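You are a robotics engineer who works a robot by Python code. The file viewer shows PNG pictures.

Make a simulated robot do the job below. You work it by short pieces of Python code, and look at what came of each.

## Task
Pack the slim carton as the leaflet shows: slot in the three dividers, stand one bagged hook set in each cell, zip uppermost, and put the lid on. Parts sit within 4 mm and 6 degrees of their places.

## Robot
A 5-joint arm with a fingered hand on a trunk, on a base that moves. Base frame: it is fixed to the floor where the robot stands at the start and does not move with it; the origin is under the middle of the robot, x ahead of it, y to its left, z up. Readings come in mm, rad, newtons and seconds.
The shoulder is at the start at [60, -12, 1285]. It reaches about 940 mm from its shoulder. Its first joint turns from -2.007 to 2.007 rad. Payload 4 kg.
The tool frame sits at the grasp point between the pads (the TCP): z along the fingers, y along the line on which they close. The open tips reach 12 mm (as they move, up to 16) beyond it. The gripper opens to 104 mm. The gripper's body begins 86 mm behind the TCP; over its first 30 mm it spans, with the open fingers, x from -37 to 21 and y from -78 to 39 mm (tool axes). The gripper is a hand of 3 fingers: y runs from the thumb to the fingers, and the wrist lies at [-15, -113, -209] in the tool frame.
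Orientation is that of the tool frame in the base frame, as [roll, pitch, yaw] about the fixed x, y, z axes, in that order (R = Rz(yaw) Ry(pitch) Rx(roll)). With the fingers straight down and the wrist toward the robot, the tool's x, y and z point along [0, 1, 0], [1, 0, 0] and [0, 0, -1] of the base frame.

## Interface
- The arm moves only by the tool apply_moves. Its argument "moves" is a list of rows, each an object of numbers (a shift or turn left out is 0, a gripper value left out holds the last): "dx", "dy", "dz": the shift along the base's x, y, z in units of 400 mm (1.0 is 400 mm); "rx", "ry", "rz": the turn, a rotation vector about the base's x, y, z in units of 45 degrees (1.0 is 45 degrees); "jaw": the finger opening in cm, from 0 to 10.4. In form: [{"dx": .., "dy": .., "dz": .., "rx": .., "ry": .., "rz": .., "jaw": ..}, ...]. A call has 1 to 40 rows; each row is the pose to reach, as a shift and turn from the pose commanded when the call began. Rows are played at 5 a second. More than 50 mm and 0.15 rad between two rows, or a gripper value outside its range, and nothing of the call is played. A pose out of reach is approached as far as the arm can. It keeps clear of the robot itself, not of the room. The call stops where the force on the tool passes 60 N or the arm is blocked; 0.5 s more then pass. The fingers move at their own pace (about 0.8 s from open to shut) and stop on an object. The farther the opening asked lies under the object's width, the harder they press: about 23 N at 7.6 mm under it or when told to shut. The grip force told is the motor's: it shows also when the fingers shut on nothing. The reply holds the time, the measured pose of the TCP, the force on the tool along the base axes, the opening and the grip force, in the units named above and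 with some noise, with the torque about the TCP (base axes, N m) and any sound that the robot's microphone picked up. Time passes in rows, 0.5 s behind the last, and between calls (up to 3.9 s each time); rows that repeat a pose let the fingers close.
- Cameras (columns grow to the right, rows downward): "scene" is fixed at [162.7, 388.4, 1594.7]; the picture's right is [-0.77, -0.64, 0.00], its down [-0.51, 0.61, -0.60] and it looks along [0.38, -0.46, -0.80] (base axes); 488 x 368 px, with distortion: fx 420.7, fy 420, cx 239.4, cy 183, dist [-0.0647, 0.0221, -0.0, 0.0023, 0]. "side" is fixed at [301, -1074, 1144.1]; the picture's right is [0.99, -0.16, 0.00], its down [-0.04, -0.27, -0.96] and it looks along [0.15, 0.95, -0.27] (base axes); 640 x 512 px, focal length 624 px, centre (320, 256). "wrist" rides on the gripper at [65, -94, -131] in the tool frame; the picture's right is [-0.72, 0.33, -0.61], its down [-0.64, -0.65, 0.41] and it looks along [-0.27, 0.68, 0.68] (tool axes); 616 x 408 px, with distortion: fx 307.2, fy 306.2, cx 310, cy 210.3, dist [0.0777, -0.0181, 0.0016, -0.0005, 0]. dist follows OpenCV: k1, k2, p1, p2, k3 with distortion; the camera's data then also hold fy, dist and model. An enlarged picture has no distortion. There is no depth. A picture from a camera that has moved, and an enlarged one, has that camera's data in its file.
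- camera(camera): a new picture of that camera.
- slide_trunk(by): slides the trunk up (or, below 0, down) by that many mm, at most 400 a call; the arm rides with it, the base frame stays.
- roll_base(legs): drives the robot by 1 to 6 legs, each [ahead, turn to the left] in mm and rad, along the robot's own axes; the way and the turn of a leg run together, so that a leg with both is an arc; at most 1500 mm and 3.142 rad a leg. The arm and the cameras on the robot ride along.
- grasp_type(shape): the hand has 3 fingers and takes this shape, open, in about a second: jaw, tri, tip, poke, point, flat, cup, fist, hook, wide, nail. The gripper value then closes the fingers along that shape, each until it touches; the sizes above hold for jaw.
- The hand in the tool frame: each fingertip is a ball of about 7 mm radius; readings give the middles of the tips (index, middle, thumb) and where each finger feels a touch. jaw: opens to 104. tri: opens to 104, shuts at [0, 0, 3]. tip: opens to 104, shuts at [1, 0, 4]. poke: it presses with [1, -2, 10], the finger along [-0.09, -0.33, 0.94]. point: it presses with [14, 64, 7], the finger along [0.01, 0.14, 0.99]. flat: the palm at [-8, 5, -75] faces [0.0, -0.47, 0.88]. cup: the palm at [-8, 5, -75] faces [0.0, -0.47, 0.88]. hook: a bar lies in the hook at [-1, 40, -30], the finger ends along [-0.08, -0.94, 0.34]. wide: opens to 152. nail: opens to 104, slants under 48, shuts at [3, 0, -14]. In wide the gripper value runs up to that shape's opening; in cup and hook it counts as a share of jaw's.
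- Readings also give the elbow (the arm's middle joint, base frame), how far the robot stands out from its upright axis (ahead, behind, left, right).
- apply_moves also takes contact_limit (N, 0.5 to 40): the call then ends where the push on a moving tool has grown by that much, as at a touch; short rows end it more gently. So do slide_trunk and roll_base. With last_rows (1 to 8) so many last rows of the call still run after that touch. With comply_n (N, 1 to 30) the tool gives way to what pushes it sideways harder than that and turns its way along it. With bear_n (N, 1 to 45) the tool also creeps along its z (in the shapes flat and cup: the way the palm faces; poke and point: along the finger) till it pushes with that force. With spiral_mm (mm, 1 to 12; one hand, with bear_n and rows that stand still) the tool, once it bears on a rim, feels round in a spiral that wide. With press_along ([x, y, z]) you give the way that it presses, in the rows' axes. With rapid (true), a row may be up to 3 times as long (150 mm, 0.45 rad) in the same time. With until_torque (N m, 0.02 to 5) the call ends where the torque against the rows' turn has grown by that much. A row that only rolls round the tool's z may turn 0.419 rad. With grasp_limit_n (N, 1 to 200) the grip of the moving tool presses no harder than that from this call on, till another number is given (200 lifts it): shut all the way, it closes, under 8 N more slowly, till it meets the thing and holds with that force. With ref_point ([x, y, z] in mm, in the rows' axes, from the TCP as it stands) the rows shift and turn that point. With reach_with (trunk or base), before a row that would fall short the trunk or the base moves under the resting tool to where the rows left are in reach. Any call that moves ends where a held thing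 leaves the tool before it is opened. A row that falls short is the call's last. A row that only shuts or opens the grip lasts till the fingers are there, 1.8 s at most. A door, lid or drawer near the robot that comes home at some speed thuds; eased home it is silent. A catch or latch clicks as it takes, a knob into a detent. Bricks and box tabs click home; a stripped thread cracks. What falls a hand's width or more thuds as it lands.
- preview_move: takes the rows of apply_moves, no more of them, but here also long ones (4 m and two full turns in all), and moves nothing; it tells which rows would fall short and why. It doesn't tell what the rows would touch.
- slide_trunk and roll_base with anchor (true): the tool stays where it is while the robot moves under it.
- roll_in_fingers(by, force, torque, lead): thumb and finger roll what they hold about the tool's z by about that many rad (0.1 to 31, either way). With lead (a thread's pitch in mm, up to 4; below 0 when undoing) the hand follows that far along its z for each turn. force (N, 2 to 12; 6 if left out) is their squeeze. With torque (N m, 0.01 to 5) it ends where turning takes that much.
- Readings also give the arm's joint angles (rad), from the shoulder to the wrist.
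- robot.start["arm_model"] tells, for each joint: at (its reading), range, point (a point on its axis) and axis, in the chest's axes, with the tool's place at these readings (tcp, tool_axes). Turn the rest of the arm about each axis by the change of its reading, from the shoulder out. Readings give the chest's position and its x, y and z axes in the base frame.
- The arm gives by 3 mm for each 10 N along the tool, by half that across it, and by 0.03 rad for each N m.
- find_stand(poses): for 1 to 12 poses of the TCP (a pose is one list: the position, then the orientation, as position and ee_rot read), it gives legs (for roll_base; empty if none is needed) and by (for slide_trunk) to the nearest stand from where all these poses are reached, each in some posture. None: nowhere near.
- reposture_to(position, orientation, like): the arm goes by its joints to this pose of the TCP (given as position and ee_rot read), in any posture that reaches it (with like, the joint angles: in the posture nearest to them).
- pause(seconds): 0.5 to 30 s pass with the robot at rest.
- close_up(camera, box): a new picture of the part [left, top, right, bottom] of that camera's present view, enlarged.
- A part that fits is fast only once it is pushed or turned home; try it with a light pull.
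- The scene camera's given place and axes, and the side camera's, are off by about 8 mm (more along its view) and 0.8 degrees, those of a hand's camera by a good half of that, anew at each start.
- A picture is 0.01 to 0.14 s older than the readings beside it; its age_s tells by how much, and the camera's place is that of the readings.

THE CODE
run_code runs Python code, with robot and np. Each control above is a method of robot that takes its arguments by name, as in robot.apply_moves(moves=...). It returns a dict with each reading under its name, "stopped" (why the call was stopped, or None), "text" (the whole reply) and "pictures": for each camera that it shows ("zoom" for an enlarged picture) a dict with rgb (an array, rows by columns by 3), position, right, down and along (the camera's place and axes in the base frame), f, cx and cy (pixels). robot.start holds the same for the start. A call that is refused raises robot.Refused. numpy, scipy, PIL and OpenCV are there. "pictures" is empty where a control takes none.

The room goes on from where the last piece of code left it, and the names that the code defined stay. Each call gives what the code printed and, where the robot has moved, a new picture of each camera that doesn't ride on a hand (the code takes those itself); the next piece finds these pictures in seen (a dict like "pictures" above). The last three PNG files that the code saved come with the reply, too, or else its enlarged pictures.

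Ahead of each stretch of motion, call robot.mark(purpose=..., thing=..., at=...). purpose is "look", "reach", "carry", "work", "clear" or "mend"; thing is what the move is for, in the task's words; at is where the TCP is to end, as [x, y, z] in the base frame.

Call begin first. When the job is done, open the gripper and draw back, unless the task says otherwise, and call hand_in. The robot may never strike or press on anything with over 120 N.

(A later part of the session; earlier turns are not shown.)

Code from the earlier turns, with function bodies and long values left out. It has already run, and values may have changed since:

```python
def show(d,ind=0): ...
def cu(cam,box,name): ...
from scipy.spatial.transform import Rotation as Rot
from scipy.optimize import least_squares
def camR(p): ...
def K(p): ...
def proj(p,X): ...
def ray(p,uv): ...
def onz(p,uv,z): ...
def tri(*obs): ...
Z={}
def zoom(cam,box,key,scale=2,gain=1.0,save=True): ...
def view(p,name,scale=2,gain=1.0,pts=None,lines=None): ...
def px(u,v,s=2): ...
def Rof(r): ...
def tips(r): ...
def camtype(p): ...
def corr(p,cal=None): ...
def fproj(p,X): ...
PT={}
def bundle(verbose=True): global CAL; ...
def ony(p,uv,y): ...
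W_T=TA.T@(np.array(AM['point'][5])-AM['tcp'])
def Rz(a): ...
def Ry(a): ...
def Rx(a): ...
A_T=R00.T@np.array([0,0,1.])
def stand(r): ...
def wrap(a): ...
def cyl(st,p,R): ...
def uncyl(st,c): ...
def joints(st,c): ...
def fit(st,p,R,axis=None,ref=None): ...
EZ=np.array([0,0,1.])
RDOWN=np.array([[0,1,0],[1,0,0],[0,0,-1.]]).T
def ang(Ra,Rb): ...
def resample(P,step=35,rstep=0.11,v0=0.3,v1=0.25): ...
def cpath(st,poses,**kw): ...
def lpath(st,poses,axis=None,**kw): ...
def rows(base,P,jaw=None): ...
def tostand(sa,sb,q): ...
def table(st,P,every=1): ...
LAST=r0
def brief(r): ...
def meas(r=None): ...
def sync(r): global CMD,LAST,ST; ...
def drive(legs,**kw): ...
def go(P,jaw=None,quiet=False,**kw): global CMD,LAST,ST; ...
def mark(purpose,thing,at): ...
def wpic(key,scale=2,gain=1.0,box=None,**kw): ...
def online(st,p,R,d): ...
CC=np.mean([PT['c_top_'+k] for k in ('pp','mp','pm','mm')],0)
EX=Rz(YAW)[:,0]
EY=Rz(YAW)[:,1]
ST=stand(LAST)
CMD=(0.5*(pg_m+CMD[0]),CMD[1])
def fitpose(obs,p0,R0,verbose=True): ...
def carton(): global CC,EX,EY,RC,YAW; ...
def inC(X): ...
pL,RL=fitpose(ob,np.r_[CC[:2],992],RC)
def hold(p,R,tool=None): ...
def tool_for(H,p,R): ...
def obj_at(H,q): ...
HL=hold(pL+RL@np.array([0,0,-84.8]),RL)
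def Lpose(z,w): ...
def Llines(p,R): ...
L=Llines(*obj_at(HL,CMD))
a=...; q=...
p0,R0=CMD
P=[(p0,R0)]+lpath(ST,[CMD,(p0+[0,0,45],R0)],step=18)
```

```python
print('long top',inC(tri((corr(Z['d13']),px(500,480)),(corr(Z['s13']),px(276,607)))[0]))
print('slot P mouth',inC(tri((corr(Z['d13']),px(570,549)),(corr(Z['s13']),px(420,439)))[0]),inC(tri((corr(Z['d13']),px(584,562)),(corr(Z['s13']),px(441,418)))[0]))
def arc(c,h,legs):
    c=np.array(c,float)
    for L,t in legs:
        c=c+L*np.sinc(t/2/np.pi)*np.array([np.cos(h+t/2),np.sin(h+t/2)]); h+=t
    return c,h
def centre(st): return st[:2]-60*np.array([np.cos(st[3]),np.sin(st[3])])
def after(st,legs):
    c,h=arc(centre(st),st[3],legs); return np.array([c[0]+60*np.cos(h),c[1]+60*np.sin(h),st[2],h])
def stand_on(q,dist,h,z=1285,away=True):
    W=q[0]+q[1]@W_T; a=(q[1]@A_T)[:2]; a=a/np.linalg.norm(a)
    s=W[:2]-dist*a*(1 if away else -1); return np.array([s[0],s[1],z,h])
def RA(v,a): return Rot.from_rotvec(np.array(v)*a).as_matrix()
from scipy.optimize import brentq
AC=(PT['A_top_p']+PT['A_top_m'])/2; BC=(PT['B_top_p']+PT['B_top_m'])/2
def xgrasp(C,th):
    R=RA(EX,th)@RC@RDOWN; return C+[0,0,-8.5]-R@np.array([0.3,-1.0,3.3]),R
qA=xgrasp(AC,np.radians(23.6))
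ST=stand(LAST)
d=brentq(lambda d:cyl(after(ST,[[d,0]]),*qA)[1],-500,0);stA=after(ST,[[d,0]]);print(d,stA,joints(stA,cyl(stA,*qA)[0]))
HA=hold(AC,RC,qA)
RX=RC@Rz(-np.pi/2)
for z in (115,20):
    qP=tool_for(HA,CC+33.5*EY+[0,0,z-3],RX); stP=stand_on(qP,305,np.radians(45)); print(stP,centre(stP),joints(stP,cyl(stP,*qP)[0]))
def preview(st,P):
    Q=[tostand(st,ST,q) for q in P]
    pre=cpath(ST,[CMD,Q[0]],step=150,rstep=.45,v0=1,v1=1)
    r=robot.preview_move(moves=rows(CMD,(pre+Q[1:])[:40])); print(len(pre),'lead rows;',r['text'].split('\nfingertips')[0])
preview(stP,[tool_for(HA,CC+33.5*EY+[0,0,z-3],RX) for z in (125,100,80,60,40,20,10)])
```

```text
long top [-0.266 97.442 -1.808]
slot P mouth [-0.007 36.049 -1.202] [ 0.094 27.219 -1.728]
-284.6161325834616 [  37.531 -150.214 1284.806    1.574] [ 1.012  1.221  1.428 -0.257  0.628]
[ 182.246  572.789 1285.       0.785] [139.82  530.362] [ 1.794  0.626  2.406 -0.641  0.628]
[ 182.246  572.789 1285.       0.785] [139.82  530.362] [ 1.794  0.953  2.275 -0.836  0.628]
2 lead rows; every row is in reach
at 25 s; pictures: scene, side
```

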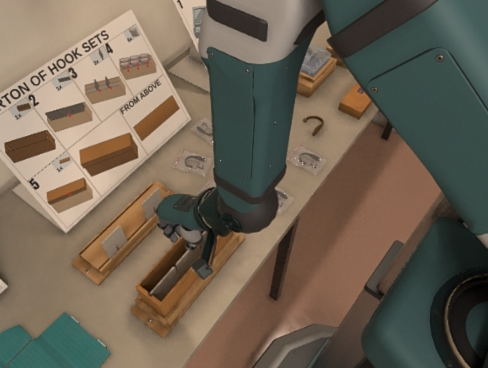

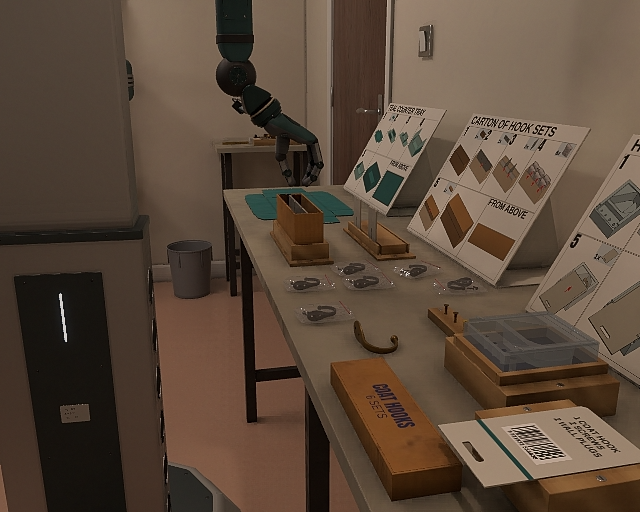

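```python
mark('reach','first cross divider',qA[0])
r=drive([[d,0]])
th=brentq(lambda t:cyl(ST,*xgrasp(AC,t))[1],0.1,0.7);qA=xgrasp(AC,th);print(np.degrees(th),qA[0])
pre=fit(ST,qA[0]+[0,0,30],qA[1],axis=EX)[:2]
mid=fit(ST,qA[0]+[-35,-90,75],RA(EX,th*.75)@RC@RDOWN,axis=EZ)[:2]
P=cpath(ST,[CMD,mid,pre],step=40)
r=go(P,list(np.linspace(16,26,len(P))))
zoom('side',[340,160,420,250],'d14',save=False);view(corr(Z['d14']),'d14',2,1.8,pts=tips(r))
wpic('w7',2,1.2,pts=[PT[k] for k in PT if k[0] in 'cABr'])
```

```text
{'stopped': None, 'time': 27.2, 'position': [457.4, -100.6, 942.4], 'ee_rot': [3.109, -0.006, 1.632], 'force': [0.0, -0.4, 0.4], 'wrist_torque': [-0.02, -0.03, 0.03], 'opening': 14.4, 'finger_force': 0.0, 'fingertips': [[6.4, 15.1, 3.8], [-10.8, 14.1, 4.3], [0.7, -14.8, 2.7]], 'joint angles': [1.503, 0.773, 0.0, 2.37, 0.0, -0.681, 0.012], 'robot x, y, heading': [36.0, -208.7, 1.572], 'chest position': [39.2, -204.4, 1284.9]}
stand [  39.11  -144.4   1284.882    1.572] [286.0, 286.0, 326.0, 472.0]
23.251444156772806 [593.757 239.296 885.396]
{'stopped': None, 'time': 30.1, 'position': [592.6, 239.7, 913.4], 'ee_rot': [-3.141, -0.406, 1.643], 'force': [-0.8, 2.2, -0.3], 'wrist_torque': [0.01, 0.0, -0.03], 'opening': 26.1, 'finger_force': 0.0, 'fingertips': [[6.2, 19.7, 3.8], [-11.1, 19.7, 4.3], [-0.2, -20.9, 3.7]], 'joint angles': [1.016, 1.141, 0.0, 1.496, 0.0, -0.241, 0.623], 'robot x, y, heading': [36.0, -208.6, 1.572], 'chest position': [39.1, -204.8, 1284.9]}
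   {"joints allow a turn about the tool's z of": [0.0, 0.0]}
  err [-1.2  0.4 -2. ] [ 0.01  0.03 -0.09] stand now [  39.004 -144.8   1284.906    1.572]
at 30 s; pictures: scene, side, d14.png, w7.png
```

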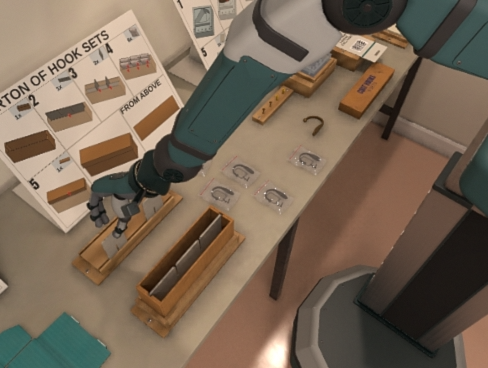

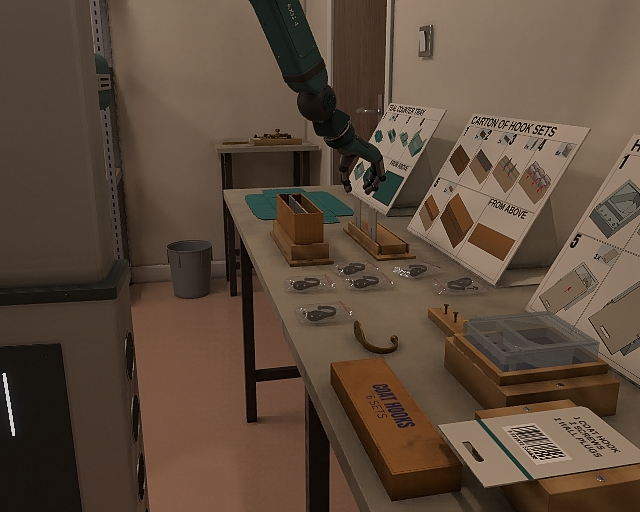

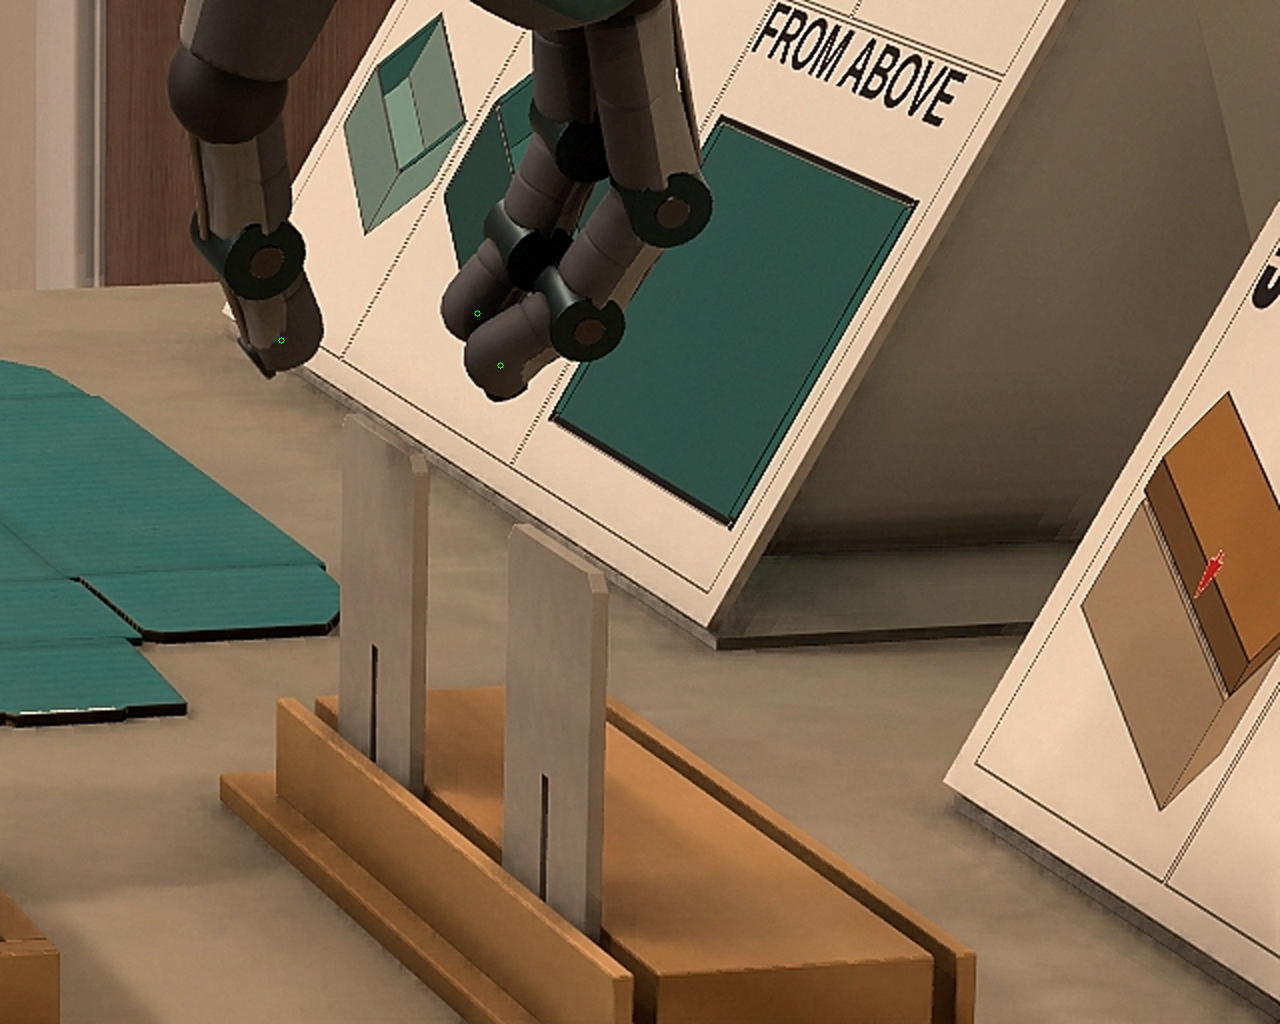

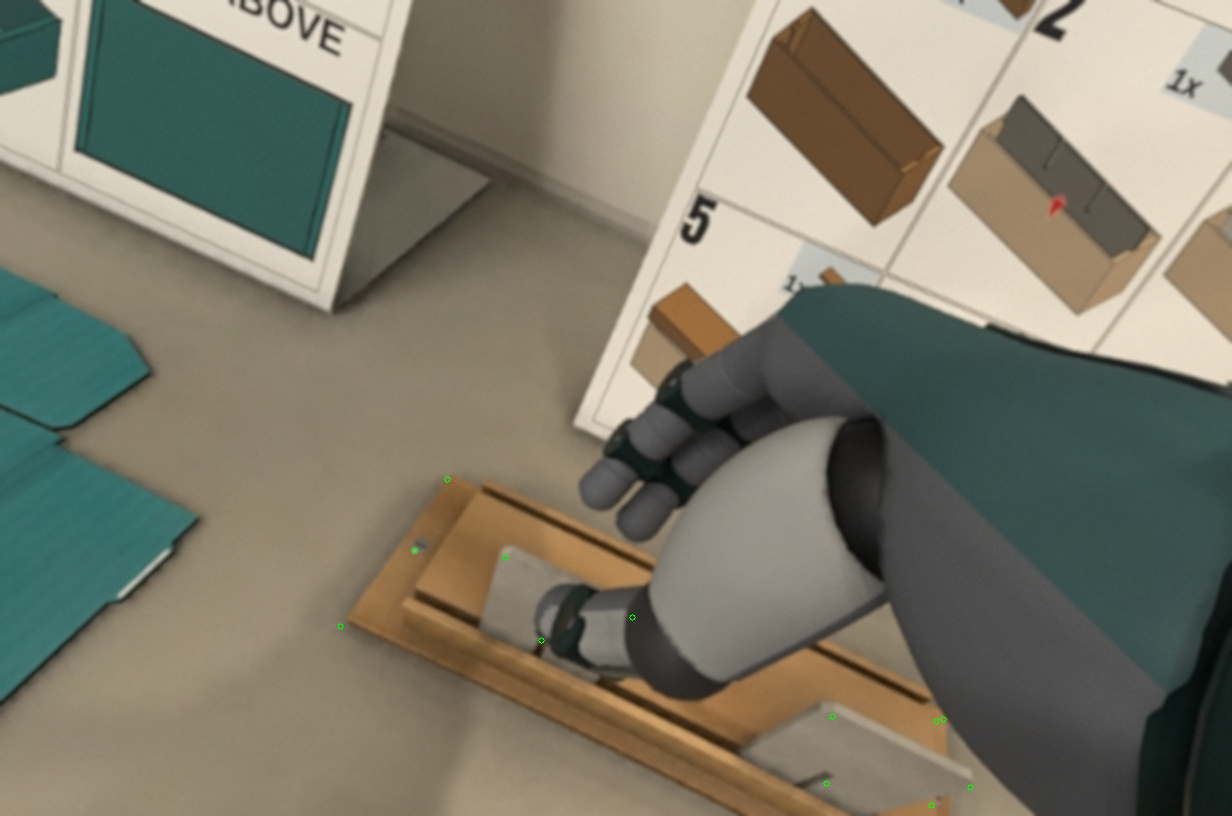

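```python
q=fit(ST,qA[0]+[0.8,0,1.0],qA[1],axis=EX)[:2]
P=lpath(ST,[CMD,q],axis=EX,step=14);n=len(P)
r=go(P+[P[-1]],[24]*(n-1)+[18,0])
assert len(r.get('touch',[]))==3
HA=hold(AC,RC,meas())
SLOT={'P':31.6,'M':-35.0}
def xplace(H,slot,zb): return tool_for(H,CC+SLOT[slot]*EY+[0,0,zb+84.8],RX)
mark('carry','first cross divider',xplace(HA,'P',-66)[0])
qP=xplace(HA,'P',28); stP=stand_on(qP,308,np.radians(45))
carry=tostand(stP,ST,qP); carry=fit(ST,*carry)[:2]; print(carry[0])
p0,R0=CMD
c1=cyl(ST,p0+[0,0,112],R0)[0]; c2=cyl(ST,*carry)[0]; c1b=c1+0.06*(c2-c1); c1b[2]=c1[2]
P=cpath(ST,[CMD,(p0+[0,0,45],R0),c1b,carry],step=40)
table(ST,P,2)
r=go(P,0)
def box_for(cam,X,w):
    uv=proj(corr(Z[cam]),X)[0]; h=w*(0.8 if cam=='side' else 0.76); H,W=Z[cam]['rgb'].shape[:2]
    u0=np.clip(uv[0]-w/2,0,W-w); v0=np.clip(uv[1]-h/2,0,H-h)
    return [int(u0),int(v0),int(u0+w),int(v0+h)]
XO=[[0,-21.7,0],[0,21.7,0],[0,24.7,-3],[0,24.7,-81.8],[0,21.7,-84.8],[0,-21.7,-84.8],[0,-24.7,-81.8],[0,-24.7,-3],[0,-21.7,0]]
def look(X,key,lines=None,pts=None,ws=(110,85)):
    for cam,w,g in (('side',ws[0],1.8),('scene',ws[1],1.3)):
        if w:
            k=key+cam[1]; zoom(cam,box_for(cam,X,w),k,save=False); view(corr(Z[k]),k,2,g,lines=lines,pts=pts)
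po,Ro=obj_at(HA,meas())
look(po-[0,0,35],'xa',lines=[[po+Ro@np.array(v) for v in XO]])
wpic('w8',2,1.2,box=[170,200,400,400],lines=[[po+Ro@np.array(v) for v in XO]])
```

```text
{'stopped': None, 'time': 32.5, 'position': [595.1, 239.7, 886.2], 'ee_rot': [-3.141, -0.406, 1.643], 'force': [0.2, -0.4, -0.4], 'wrist_torque': [-0.04, -0.02, -0.02], 'opening': 0.9, 'finger_force': 23.0, 'fingertips': [[8.6, 3.9, 2.5], [-11.3, 5.3, 2.5], [1.3, -7.7, 1.7]], 'joint angles': [1.016, 1.218, 0.0, 1.438, 0.0, -0.262, 0.623], 'robot x, y, heading': [36.0, -208.6, 1.572], 'chest position': [39.3, -204.7, 1284.8]}
   {'touch': [[9.0, 0.2, 2.5], [-10.5, -0.4, 3.3], [0.3, -2.5, 2.2]], "joints allow a turn about the tool's z of": [0.0, 0.0]}
  err [ 0.5  0.4 -0.2] [ 0.04  0.03 -0.09] stand now [  39.204 -144.7   1284.794    1.572]
[ 488.003 -215.11  1005.458]
[595. 239. 904.] W [ 489.  135. 1090.] [ 1.02  1.17  1.48 -0.25  0.62]
[596. 231. 968.] W [ 489.  127. 1155.] [ 1.03  1.    1.58 -0.19  0.62]
[ 605.  170. 1000.] W [ 489.   76. 1187.] [ 1.12  0.88  1.72 -0.2   0.62]
[ 607.   92. 1003.] W [ 481.   13. 1189.] [ 1.23  0.82  1.85 -0.27  0.62]
[ 598.   16. 1004.] W [ 464.  -48. 1191.] [ 1.35  0.77  1.97 -0.35  0.62]
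[ 578.  -59. 1005.] W [ 437. -106. 1191.] [ 1.48  0.72  2.1  -0.42  0.62]
[ 548. -130. 1005.] W [ 401. -157. 1192.] [ 1.61  0.67  2.23 -0.5   0.62]
[ 511. -187. 1005.] W [ 362. -197. 1192.] [ 1.73  0.64  2.34 -0.58  0.62]
[ 488. -215. 1005.] W [ 339. -214. 1192.] [ 1.8   0.62  2.4  -0.62  0.62]
{'stopped': None, 'time': 36.4, 'position': [488.0, -214.4, 1004.7], 'ee_rot': [-3.139, -0.411, 0.854], 'force': [1.2, -0.7, -0.4], 'wrist_torque': [0.01, -0.04, -0.03], 'opening': 0.1, 'finger_force': 23.2, 'fingertips': [[4.9, 5.9, 4.0], [-12.0, 6.1, 3.4], [-1.5, -6.1, 2.2]], 'joint angles': [1.799, 0.625, 0.0, 2.4, 0.0, -0.63, 0.627], 'robot x, y, heading': [36.0, -208.6, 1.572], 'chest position': [39.2, -204.7, 1284.9]}
   {'touch': [[4.7, 0.8, 3.3], [-11.3, 1.2, 2.5], [-1.1, -2.5, 3.1]], "joints allow a turn about the tool's z of": [0.0, 0.0]}
  err [-0.   0.7 -0.8] [ 0.29 -0.11 -0.25] stand now [  39.098 -144.7   1284.9      1.572]
at 36 s; pictures: scene, side, xai.png, xac.png, w8.png
```

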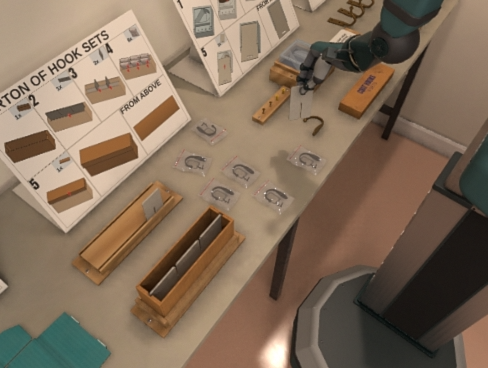

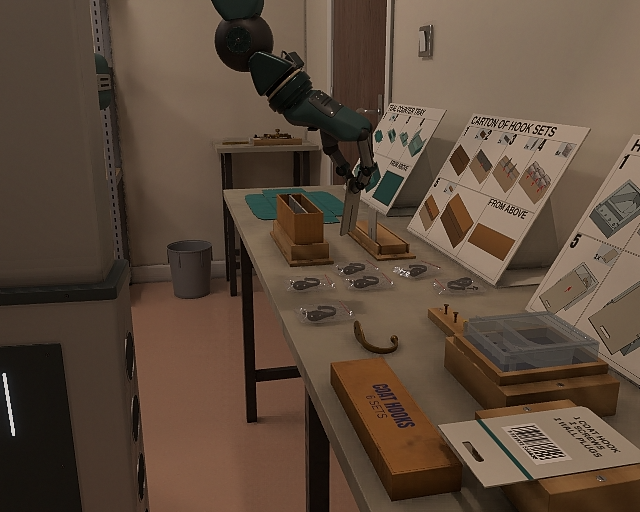

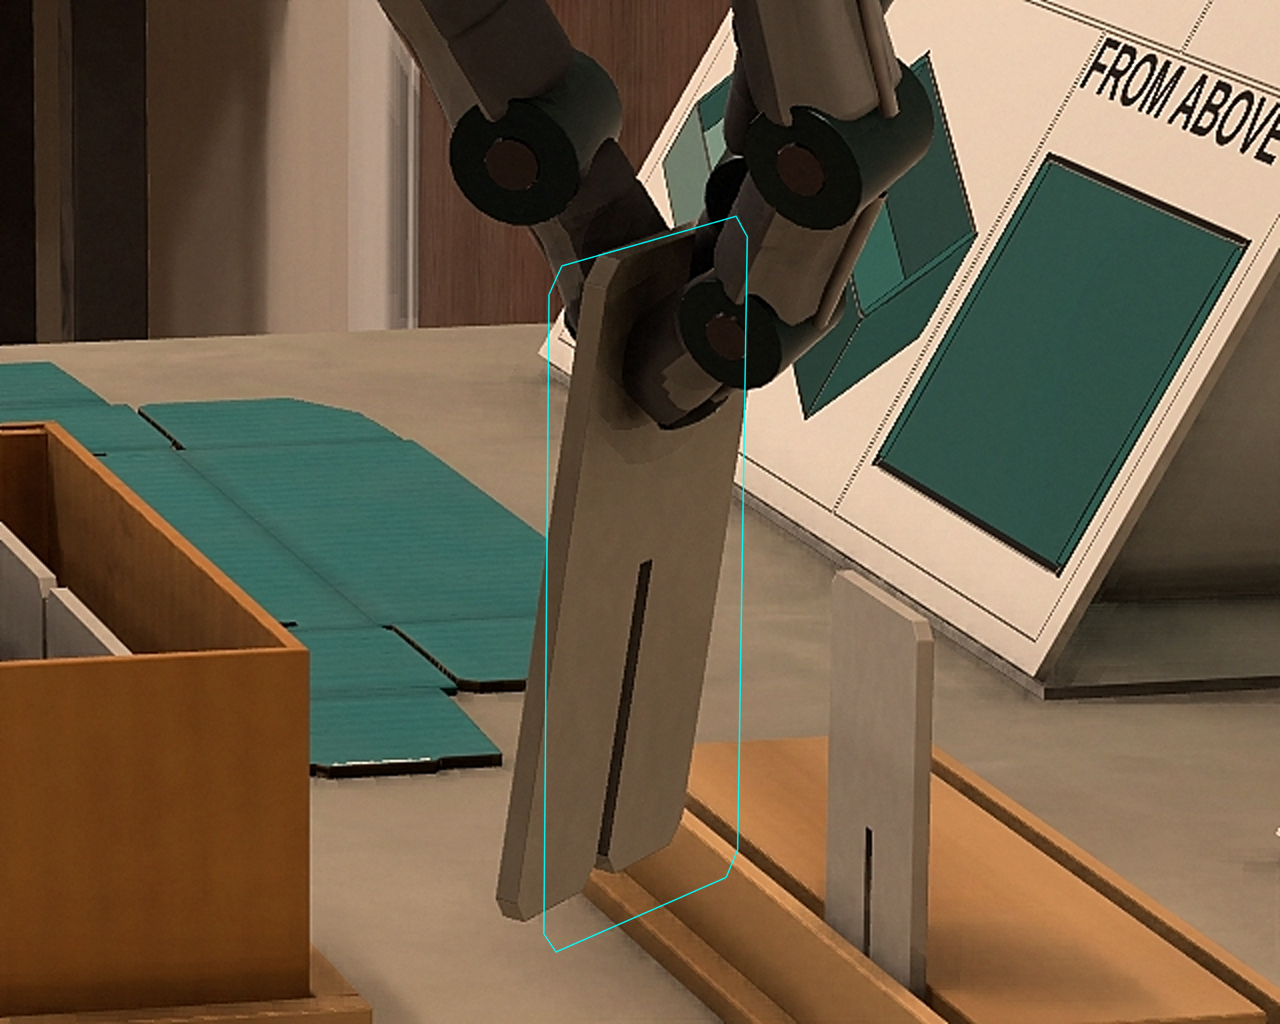

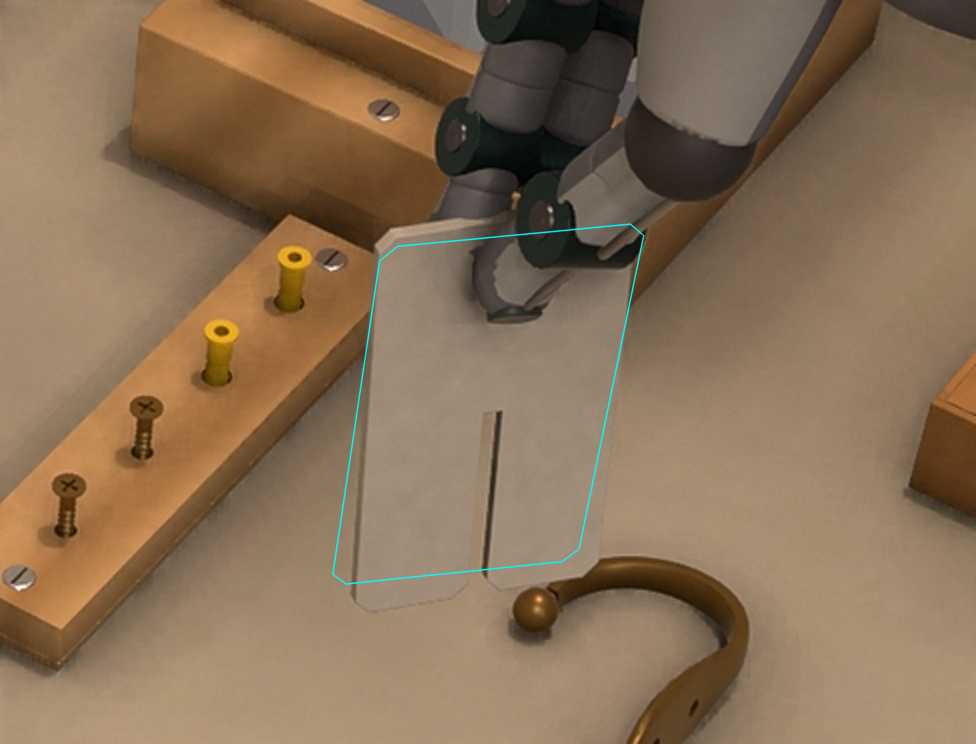

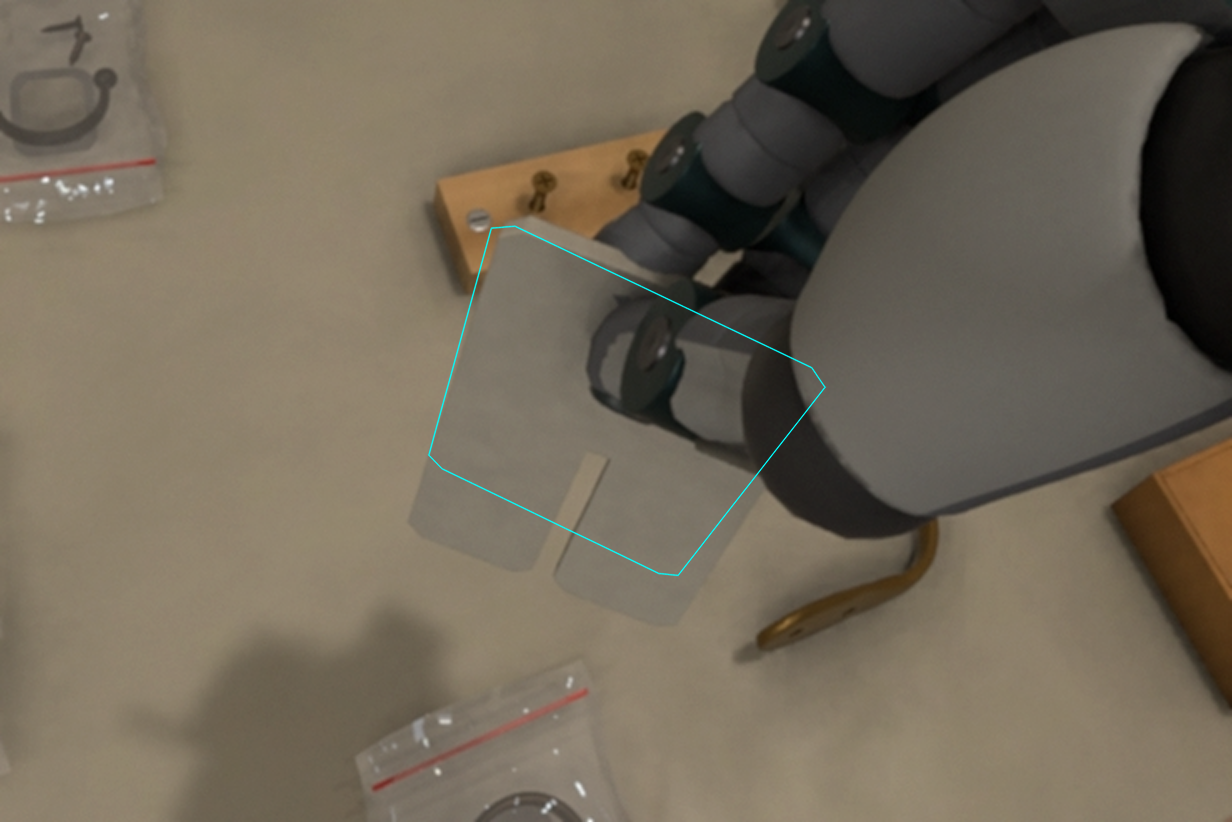

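```python
ob=[((0,-21.7,0),'xai',608,256),((0,-24.7,-3),'xai',594,288),((0,-24.7,-81.8),'xai',508,900),((0,-21.7,-84.8),'xai',515,919),((1.5,0,-42.2),'xai',646,561),((1.5,21.7,-84.8),'xai',671,845),((1.5,24.7,-81.8),'xai',683,820),
((0,21.7,0),'xac',393,233),((0,24.7,-3),'xac',377,249),((-1.5,24.7,-81.8),'xac',357,602),((-1.5,21.7,-84.8),'xac',371,612),((-1.5,-21.7,-84.8),'xac',583,576),((-1.5,-24.7,-81.8),'xac',598,561),((-1.5,0,-42.2),'xac',493,412)]
obw=[((-1.5,24.7,-81.8),'w8',408,522),((-1.5,21.7,-84.8),'w8',420,536),((-1.5,-21.7,-84.8),'w8',657,624),((-1.5,-24.7,-81.8),'w8',678,624),((-1.5,0,-42.2),'w8',597,455),((0,21.7,0),'w8',527,221)]
for o in (obw,ob):
    p1,R1=fitpose(o,po,Ro); print(Ro.T@(p1-po),np.degrees(Rot.from_matrix(Ro.T@R1).as_rotvec()))
HA=hold(p1,R1,meas())
qP=xplace(HA,'P',28)
for h in (40,45,50):
    stP=stand_on(qP,308,np.radians(h)); print(stP,centre(stP),joints(stP,cyl(stP,*qP)[0]),np.linalg.norm(centre(stP)-[348,842]))
```

```text
resid [0.2 0.2 0.2 0.1 0.3 0.2]
[ 1.675 -1.238  2.564] [-0.496  7.989  4.998]
resid [0.6 1.  0.9 0.7 0.4 1.1 0.8 0.6 0.4 0.5 0.6 0.8 0.6 0.5]
[4.106 0.3   2.049] [-0.726  7.947  5.28 ]
[ 227.754  629.663 1285.       0.698] [181.792 591.095] [ 1.848  0.696  2.377 -0.809  0.56 ] 300.9623779141394
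[ 227.754  629.663 1285.       0.785] [185.328 587.236] [ 1.935  0.696  2.377 -0.809  0.56 ] 302.26940976278894
[ 227.754  629.663 1285.       0.873] [189.187 583.7  ] [ 2.022  0.696  2.377 -0.809  0.56 ] 303.21685862118227
at 36 s; pictures: none, as the robot has not moved
```

```python
def legs_to(st,goal,order='sa'):
    "straight + arc (or arc + straight) from stand st to stand goal"
    t=wrap(goal[3]-st[3])
    mk=(lambda x:[[x[0],0],[x[1],t]]) if order=='sa' else (lambda x:[[x[1],t],[x[0],0]])
    s=least_squares(lambda x:after(st,mk(x))[:2]-goal[:2],[100,100]); return mk(s.x)
qM=xplace(HA,'M',28); stM=stand_on(qM,308,np.radians(40)); ST=stand(LAST)
legs=legs_to(ST,stM); print(stM,centre(stM),legs)
mark('carry','first cross divider',xplace(HA,'M',-66)[0])
r=drive(legs)
print(fit(ST,*qM)[2])
po,Ro=obj_at(HA,meas())
XL=lambda p,R:[[p+R@np.array(v) for v in XO]]
look(po-[0,0,65],'xb',lines=XL(po,Ro),ws=(110,100))
wpic('w9',2,1.3,box=[130,170,430,408],lines=XL(po,Ro),pts=[PT[k] for k in PT if k[:5]=='c_top'])
```

```text
[ 232.68   563.245 1285.       0.698] [186.718 524.678] [[np.float64(410.8210138844673), 0], [np.float64(362.7968426205406), np.float64(-0.8743646243595009)]]
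{'stopped': None, 'time': 41.7, 'position': [455.9, 155.7, 1004.7], 'ee_rot': [-3.139, -0.409, -0.053], 'force': [0.1, -0.2, 0.4], 'wrist_torque': [0.02, -0.01, 0.02], 'opening': 0.1, 'finger_force': 23.1, 'fingertips': [[5.9, 5.6, 4.8], [-10.9, 5.0, 3.0], [0.5, -6.2, 2.2]], 'joint angles': [1.801, 0.625, 0.0, 2.4, 0.0, -0.63, 0.625], 'robot x, y, heading': [188.3, 513.2, 0.668], 'chest position': [188.0, 514.7, 1285.0]}
   {'touch': [[5.9, 2.5, 3.3], [-11.4, 1.3, 3.1], [-0.2, -2.4, 3.2]]}
stand [ 235.214  551.72  1285.012    0.665] [286.0, 286.0, 326.0, 475.0]
0.003863729030680867
at 42 s; pictures: scene, side, xbi.png, xbc.png, w9.png
```

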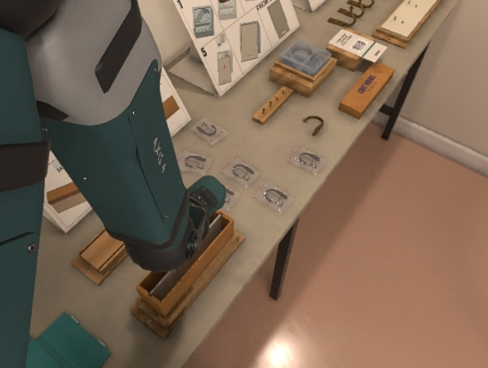

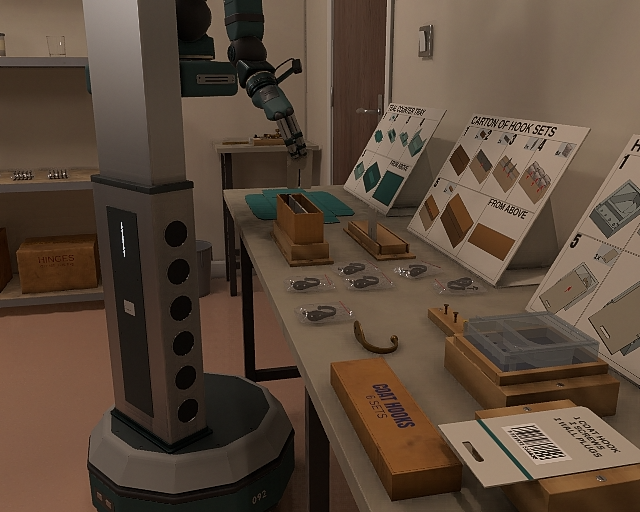

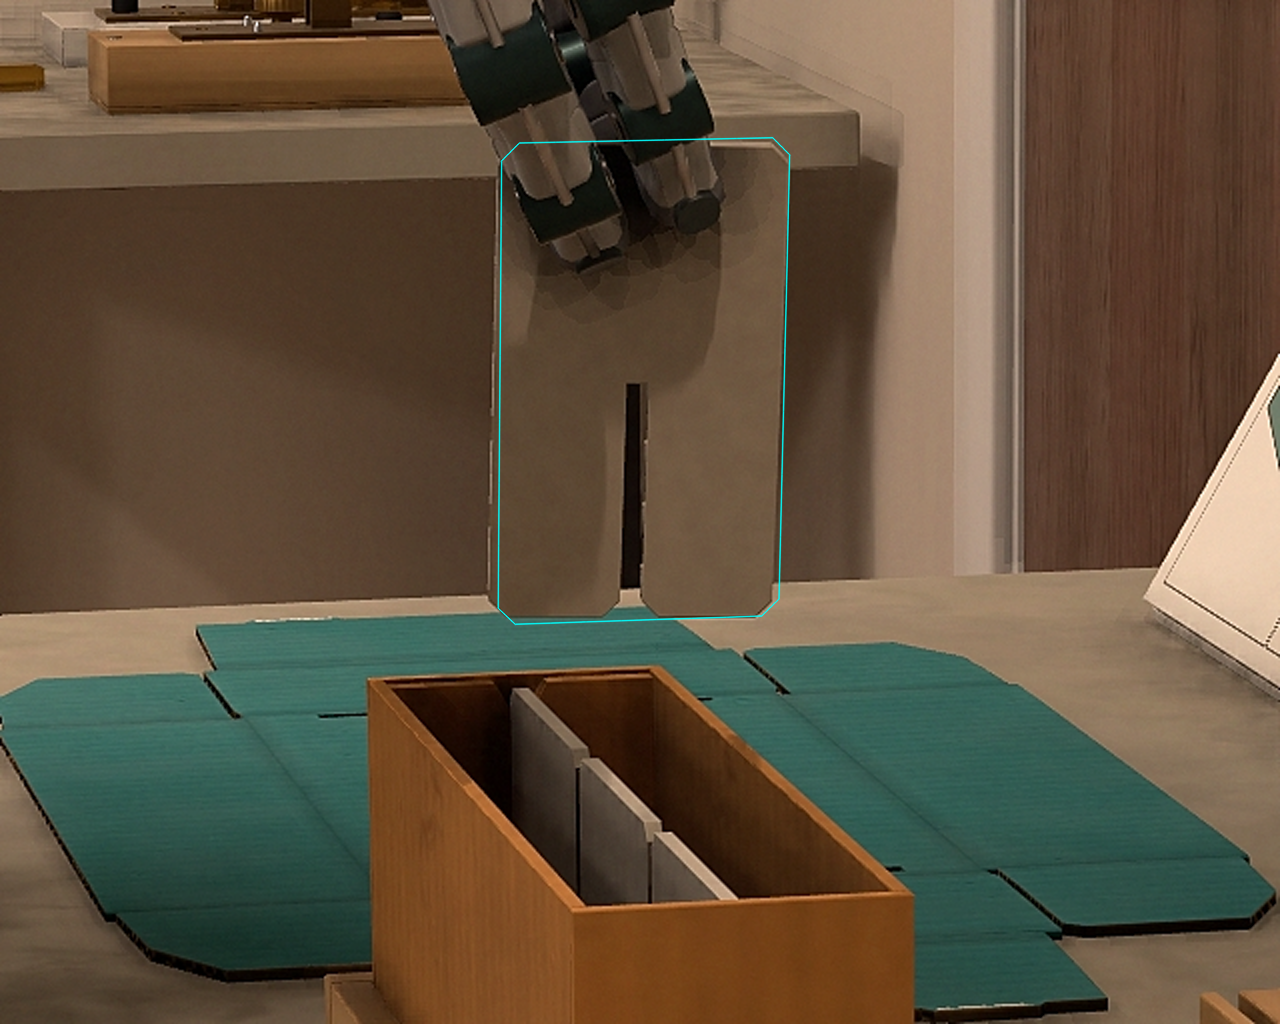

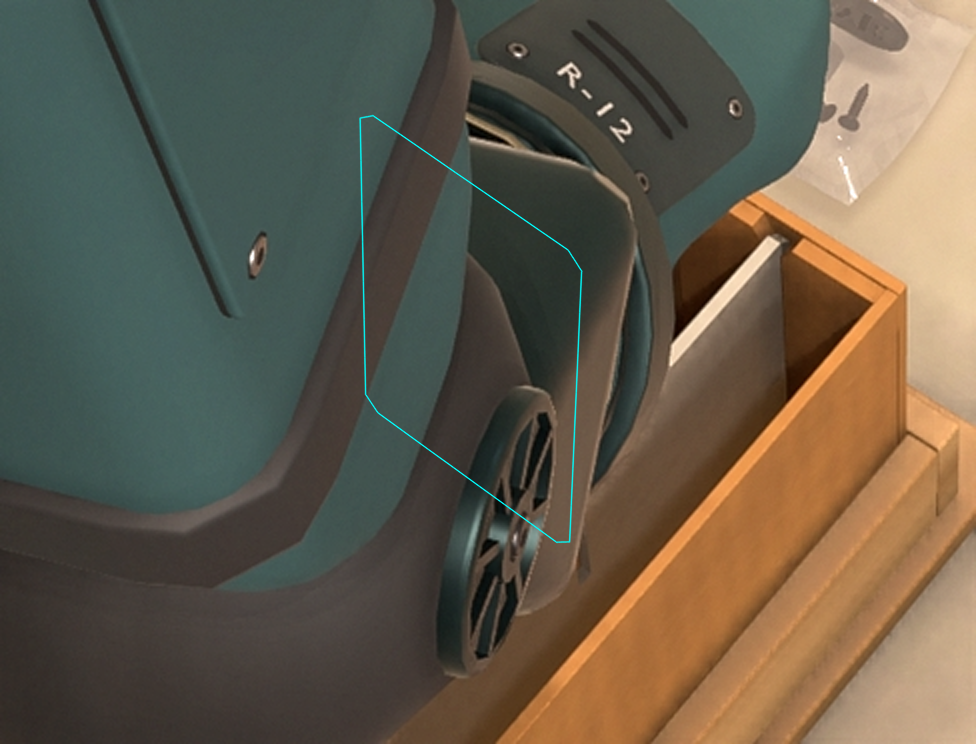

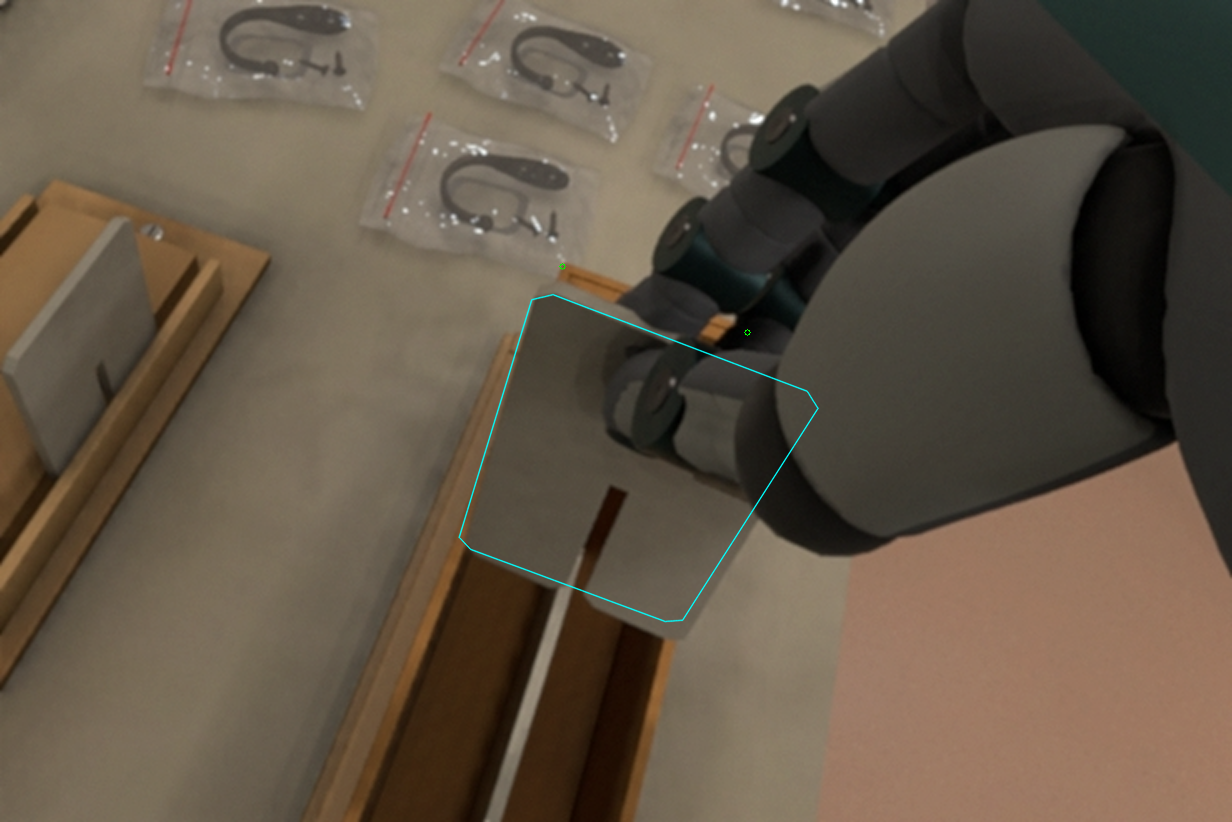

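```python
def pnp(key,obs,sp=1.5,sr=0.005):
    "correct one wrist picture's pose with known world points; stores Z[key+'p']"
    base=corr(Z[key]); R=camR(base)
    def cam(x):
        q=dict(base); q['position']=base['position']+x[:3]; q['right'],q['down'],q['along']=R@Rot.from_rotvec(x[3:]).as_matrix().T; return q
    def res(x):
        c=cam(x); r=list(x[:3]/sp)+list(x[3:]/sr)
        for X,u,v in obs:
            X=PT[X] if isinstance(X,str) else X
            uv,d=fproj(c,X); r+=list((uv-px(u,v))*d/c['f']/0.5)
        return np.array(r)
    s=least_squares(res,np.zeros(6),x_scale=[1,1,1,.01,.01,.01]); print('pnp',s.x[:3].round(1),np.degrees(s.x[3:]).round(2),(0.5*np.linalg.norm(s.fun[6:].reshape(-1,2),axis=1)).round(1))
    q=cam(s.x); q['fixed']=True; Z[key+'p']=q
_corr=corr
def corr(p,cal=None): return p if p.get('fixed') else _corr(p,cal)
pnp('w9',[('c_top_pm',564,264),('r_base_mm',271,257),('r_base_pm',54,180),('r_screw_m',153,233),('b1_zp',386,217),('b1_zm',430,114),('b5_zp',169,74),('b2_zp',679,168),('b2_zm',711,86),('b3_zp',461,65),('B_top_m',121,217),('B_top_p',14,356)])
ob=[((1.5,21.7,0),'xbi',772,146),((1.5,24.7,-3),'xbi',788,163),((1.5,24.7,-81.8),'xbi',773,597),((1.5,21.7,-84.8),'xbi',756,614),((1.5,-24.7,-81.8),'xbi',494,603),((1.5,-21.7,-84.8),'xbi',510,619),((1.5,0,-42.2),'xbi',637,383)]
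obw=[((-1.5,24.7,-81.8),'w9p',458,540),((-1.5,21.7,-84.8),'w9p',470,553),((-1.5,-21.7,-84.8),'w9p',668,638),((-1.5,-24.7,-81.8),'w9p',686,637),((-1.5,0,-42.2),'w9p',619,489),((0,21.7,0),'w9p',558,286)]
for o in (obw,ob+obw):
    p1,R1=fitpose(o,po,Ro); print(inC(p1),inC(p1+R1@[0,0,-84.8]),np.degrees(Rot.from_matrix(R1@RX.T).as_rotvec()))
print('before',inC(po),inC(po+Ro@[0,0,-84.8]))
HA=hold(p1,R1,CMD); print(np.degrees(fit(ST,*xplace(HA,'M',5))[2]))
```

```text
pnp [ 0.9 -0.  -1.6] [-0.1  -0.01 -0.29] [0.5 0.8 0.5 0.4 0.2 0.3 0.2 0.5 0.6 0.3 0.4 0.2]
resid [0.1 0.  0.1 0.1 0.1 0. ]
[  1.041 -19.28  119.489] [ 1.24  -8.428 35.386] [ 7.319  0.727 -4.957]
resid [0.9 0.9 0.9 0.8 0.2 0.2 0.5 0.9 0.8 0.2 0.3 0.3 0.5]
[  0.771 -23.07  114.23 ] [ 0.6   -9.801 30.475] [ 8.929  1.177 -5.04 ]
before [  1.093 -22.767 113.975] [  1.212 -10.878  30.013]
-2.1289987130292767
at 42 s; pictures: none, as the robot has not moved
```

```python
def remap(o,H,W): return [((X[0],np.sign(X[1])*(abs(X[1])-24.7+W) if X[1] else 0,X[2]+(84.8-H)*(1 if X[2]<-60 else .5 if X[2]<-20 else 0)),a,u,v) for X,a,u,v in o]
for H,W in ((83.8,24.7),(83.2,24.7),(83.2,25),(82.8,24.9)):
    p1,R1=fitpose(remap(ob+obw,H,W),po,Ro); print(H,W,inC(p1),inC(p1+R1@[0,0,-H]),np.degrees(Rot.from_matrix(R1@RX.T).as_rotvec()))
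XH,XW=83.3,24.8
p1,R1=fitpose(remap(ob+obw,XH,XW),po,Ro)
HB=hold(p1+R1@[0,0,-XH],R1,CMD)  # origin at the bottom middle
def xq(H,slot,zb,d=(0,0)):
    pb=CC+(SLOT[slot]+d[1])*EY+d[0]*EX+[0,0,zb]; return fit(ST,*tool_for(H,pb,RX),ref=pb)
q=xq(HB,'M',4);print(np.degrees(q[2]),q[0])
r=go(lpath(ST,[CMD,q[:2]],step=12,rstep=.06),0)
XO=[[0,-XW+3,XH],[0,XW-3,XH],[0,XW,XH-3],[0,XW,3],[0,XW-3,0],[0,-XW+3,0],[0,-XW,3],[0,-XW,XH-3],[0,-XW+3,XH]]
po,Ro=obj_at(HB,CMD)
look(po+[0,0,25],'xc',lines=XL(po,Ro),ws=(100,100))
wpic('w10',2,1.5,box=[130,170,430,408])
```

```text
resid [0.3 0.3 0.7 0.5 0.2 0.1 0.5 0.8 0.7 0.2 0.3 0.2 0.6]
83.8 24.7 [  0.674 -23.018 113.588] [ 0.655 -9.794 30.838] [ 9.018  1.081 -5.005]
resid [0.1 0.2 0.6 0.5 0.4 0.3 0.5 0.8 0.6 0.2 0.2 0.2 0.7]
83.2 24.7 [  0.616 -22.985 113.203] [ 0.688 -9.79  31.056] [ 9.071  1.022 -4.983]
resid [0.1 0.3 0.9 0.8 0.5 0.3 0.4 0.5 0.4 0.1 0.1 0.3 0.6]
83.2 25 [  0.385 -22.984 113.169] [ 0.687 -9.811 31.019] [ 9.076  0.854 -4.883]
resid [0.3 0.4 0.8 0.8 0.5 0.4 0.4 0.6 0.4 0.1 0.  0.2 0.8]
82.8 24.9 [  0.423 -22.962 112.923] [ 0.709 -9.801 31.176] [ 9.109  0.87  -4.902]
resid [0.  0.2 0.7 0.6 0.3 0.2 0.4 0.7 0.6 0.1 0.1 0.2 0.7]
-1.7304713999502712 [457.775 143.267 978.474]
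{'stopped': None, 'time': 43.2, 'position': [457.7, 141.4, 977.6], 'ee_rot': [2.96, -0.398, 0.088], 'force': [-0.2, 0.0, 0.5], 'wrist_torque': [-0.01, -0.01, 0.0], 'opening': 0.1, 'finger_force': 22.5, 'fingertips': [[5.9, 5.6, 4.8], [-10.9, 5.0, 3.0], [0.5, -6.2, 2.2]], 'joint angles': [1.803, 0.784, 0.0, 2.381, 0.0, -0.92, 0.522], 'robot x, y, heading': [188.3, 513.2, 0.668], 'chest position': [188.3, 514.7, 1285.0]}
   {'touch': [[6.1, 2.2, 2.9], [-10.4, 1.1, 2.8], [0.6, -2.3, 2.8]], "joints allow a turn about the tool's z of": [0.0, 0.0]}
  err [-0.1 -1.9 -0.9] [-0.21  0.18  0.06] stand now [ 235.526  551.714 1285.       0.665]
at 43 s; pictures: scene, side, xci.png, xcc.png, w10.png
```

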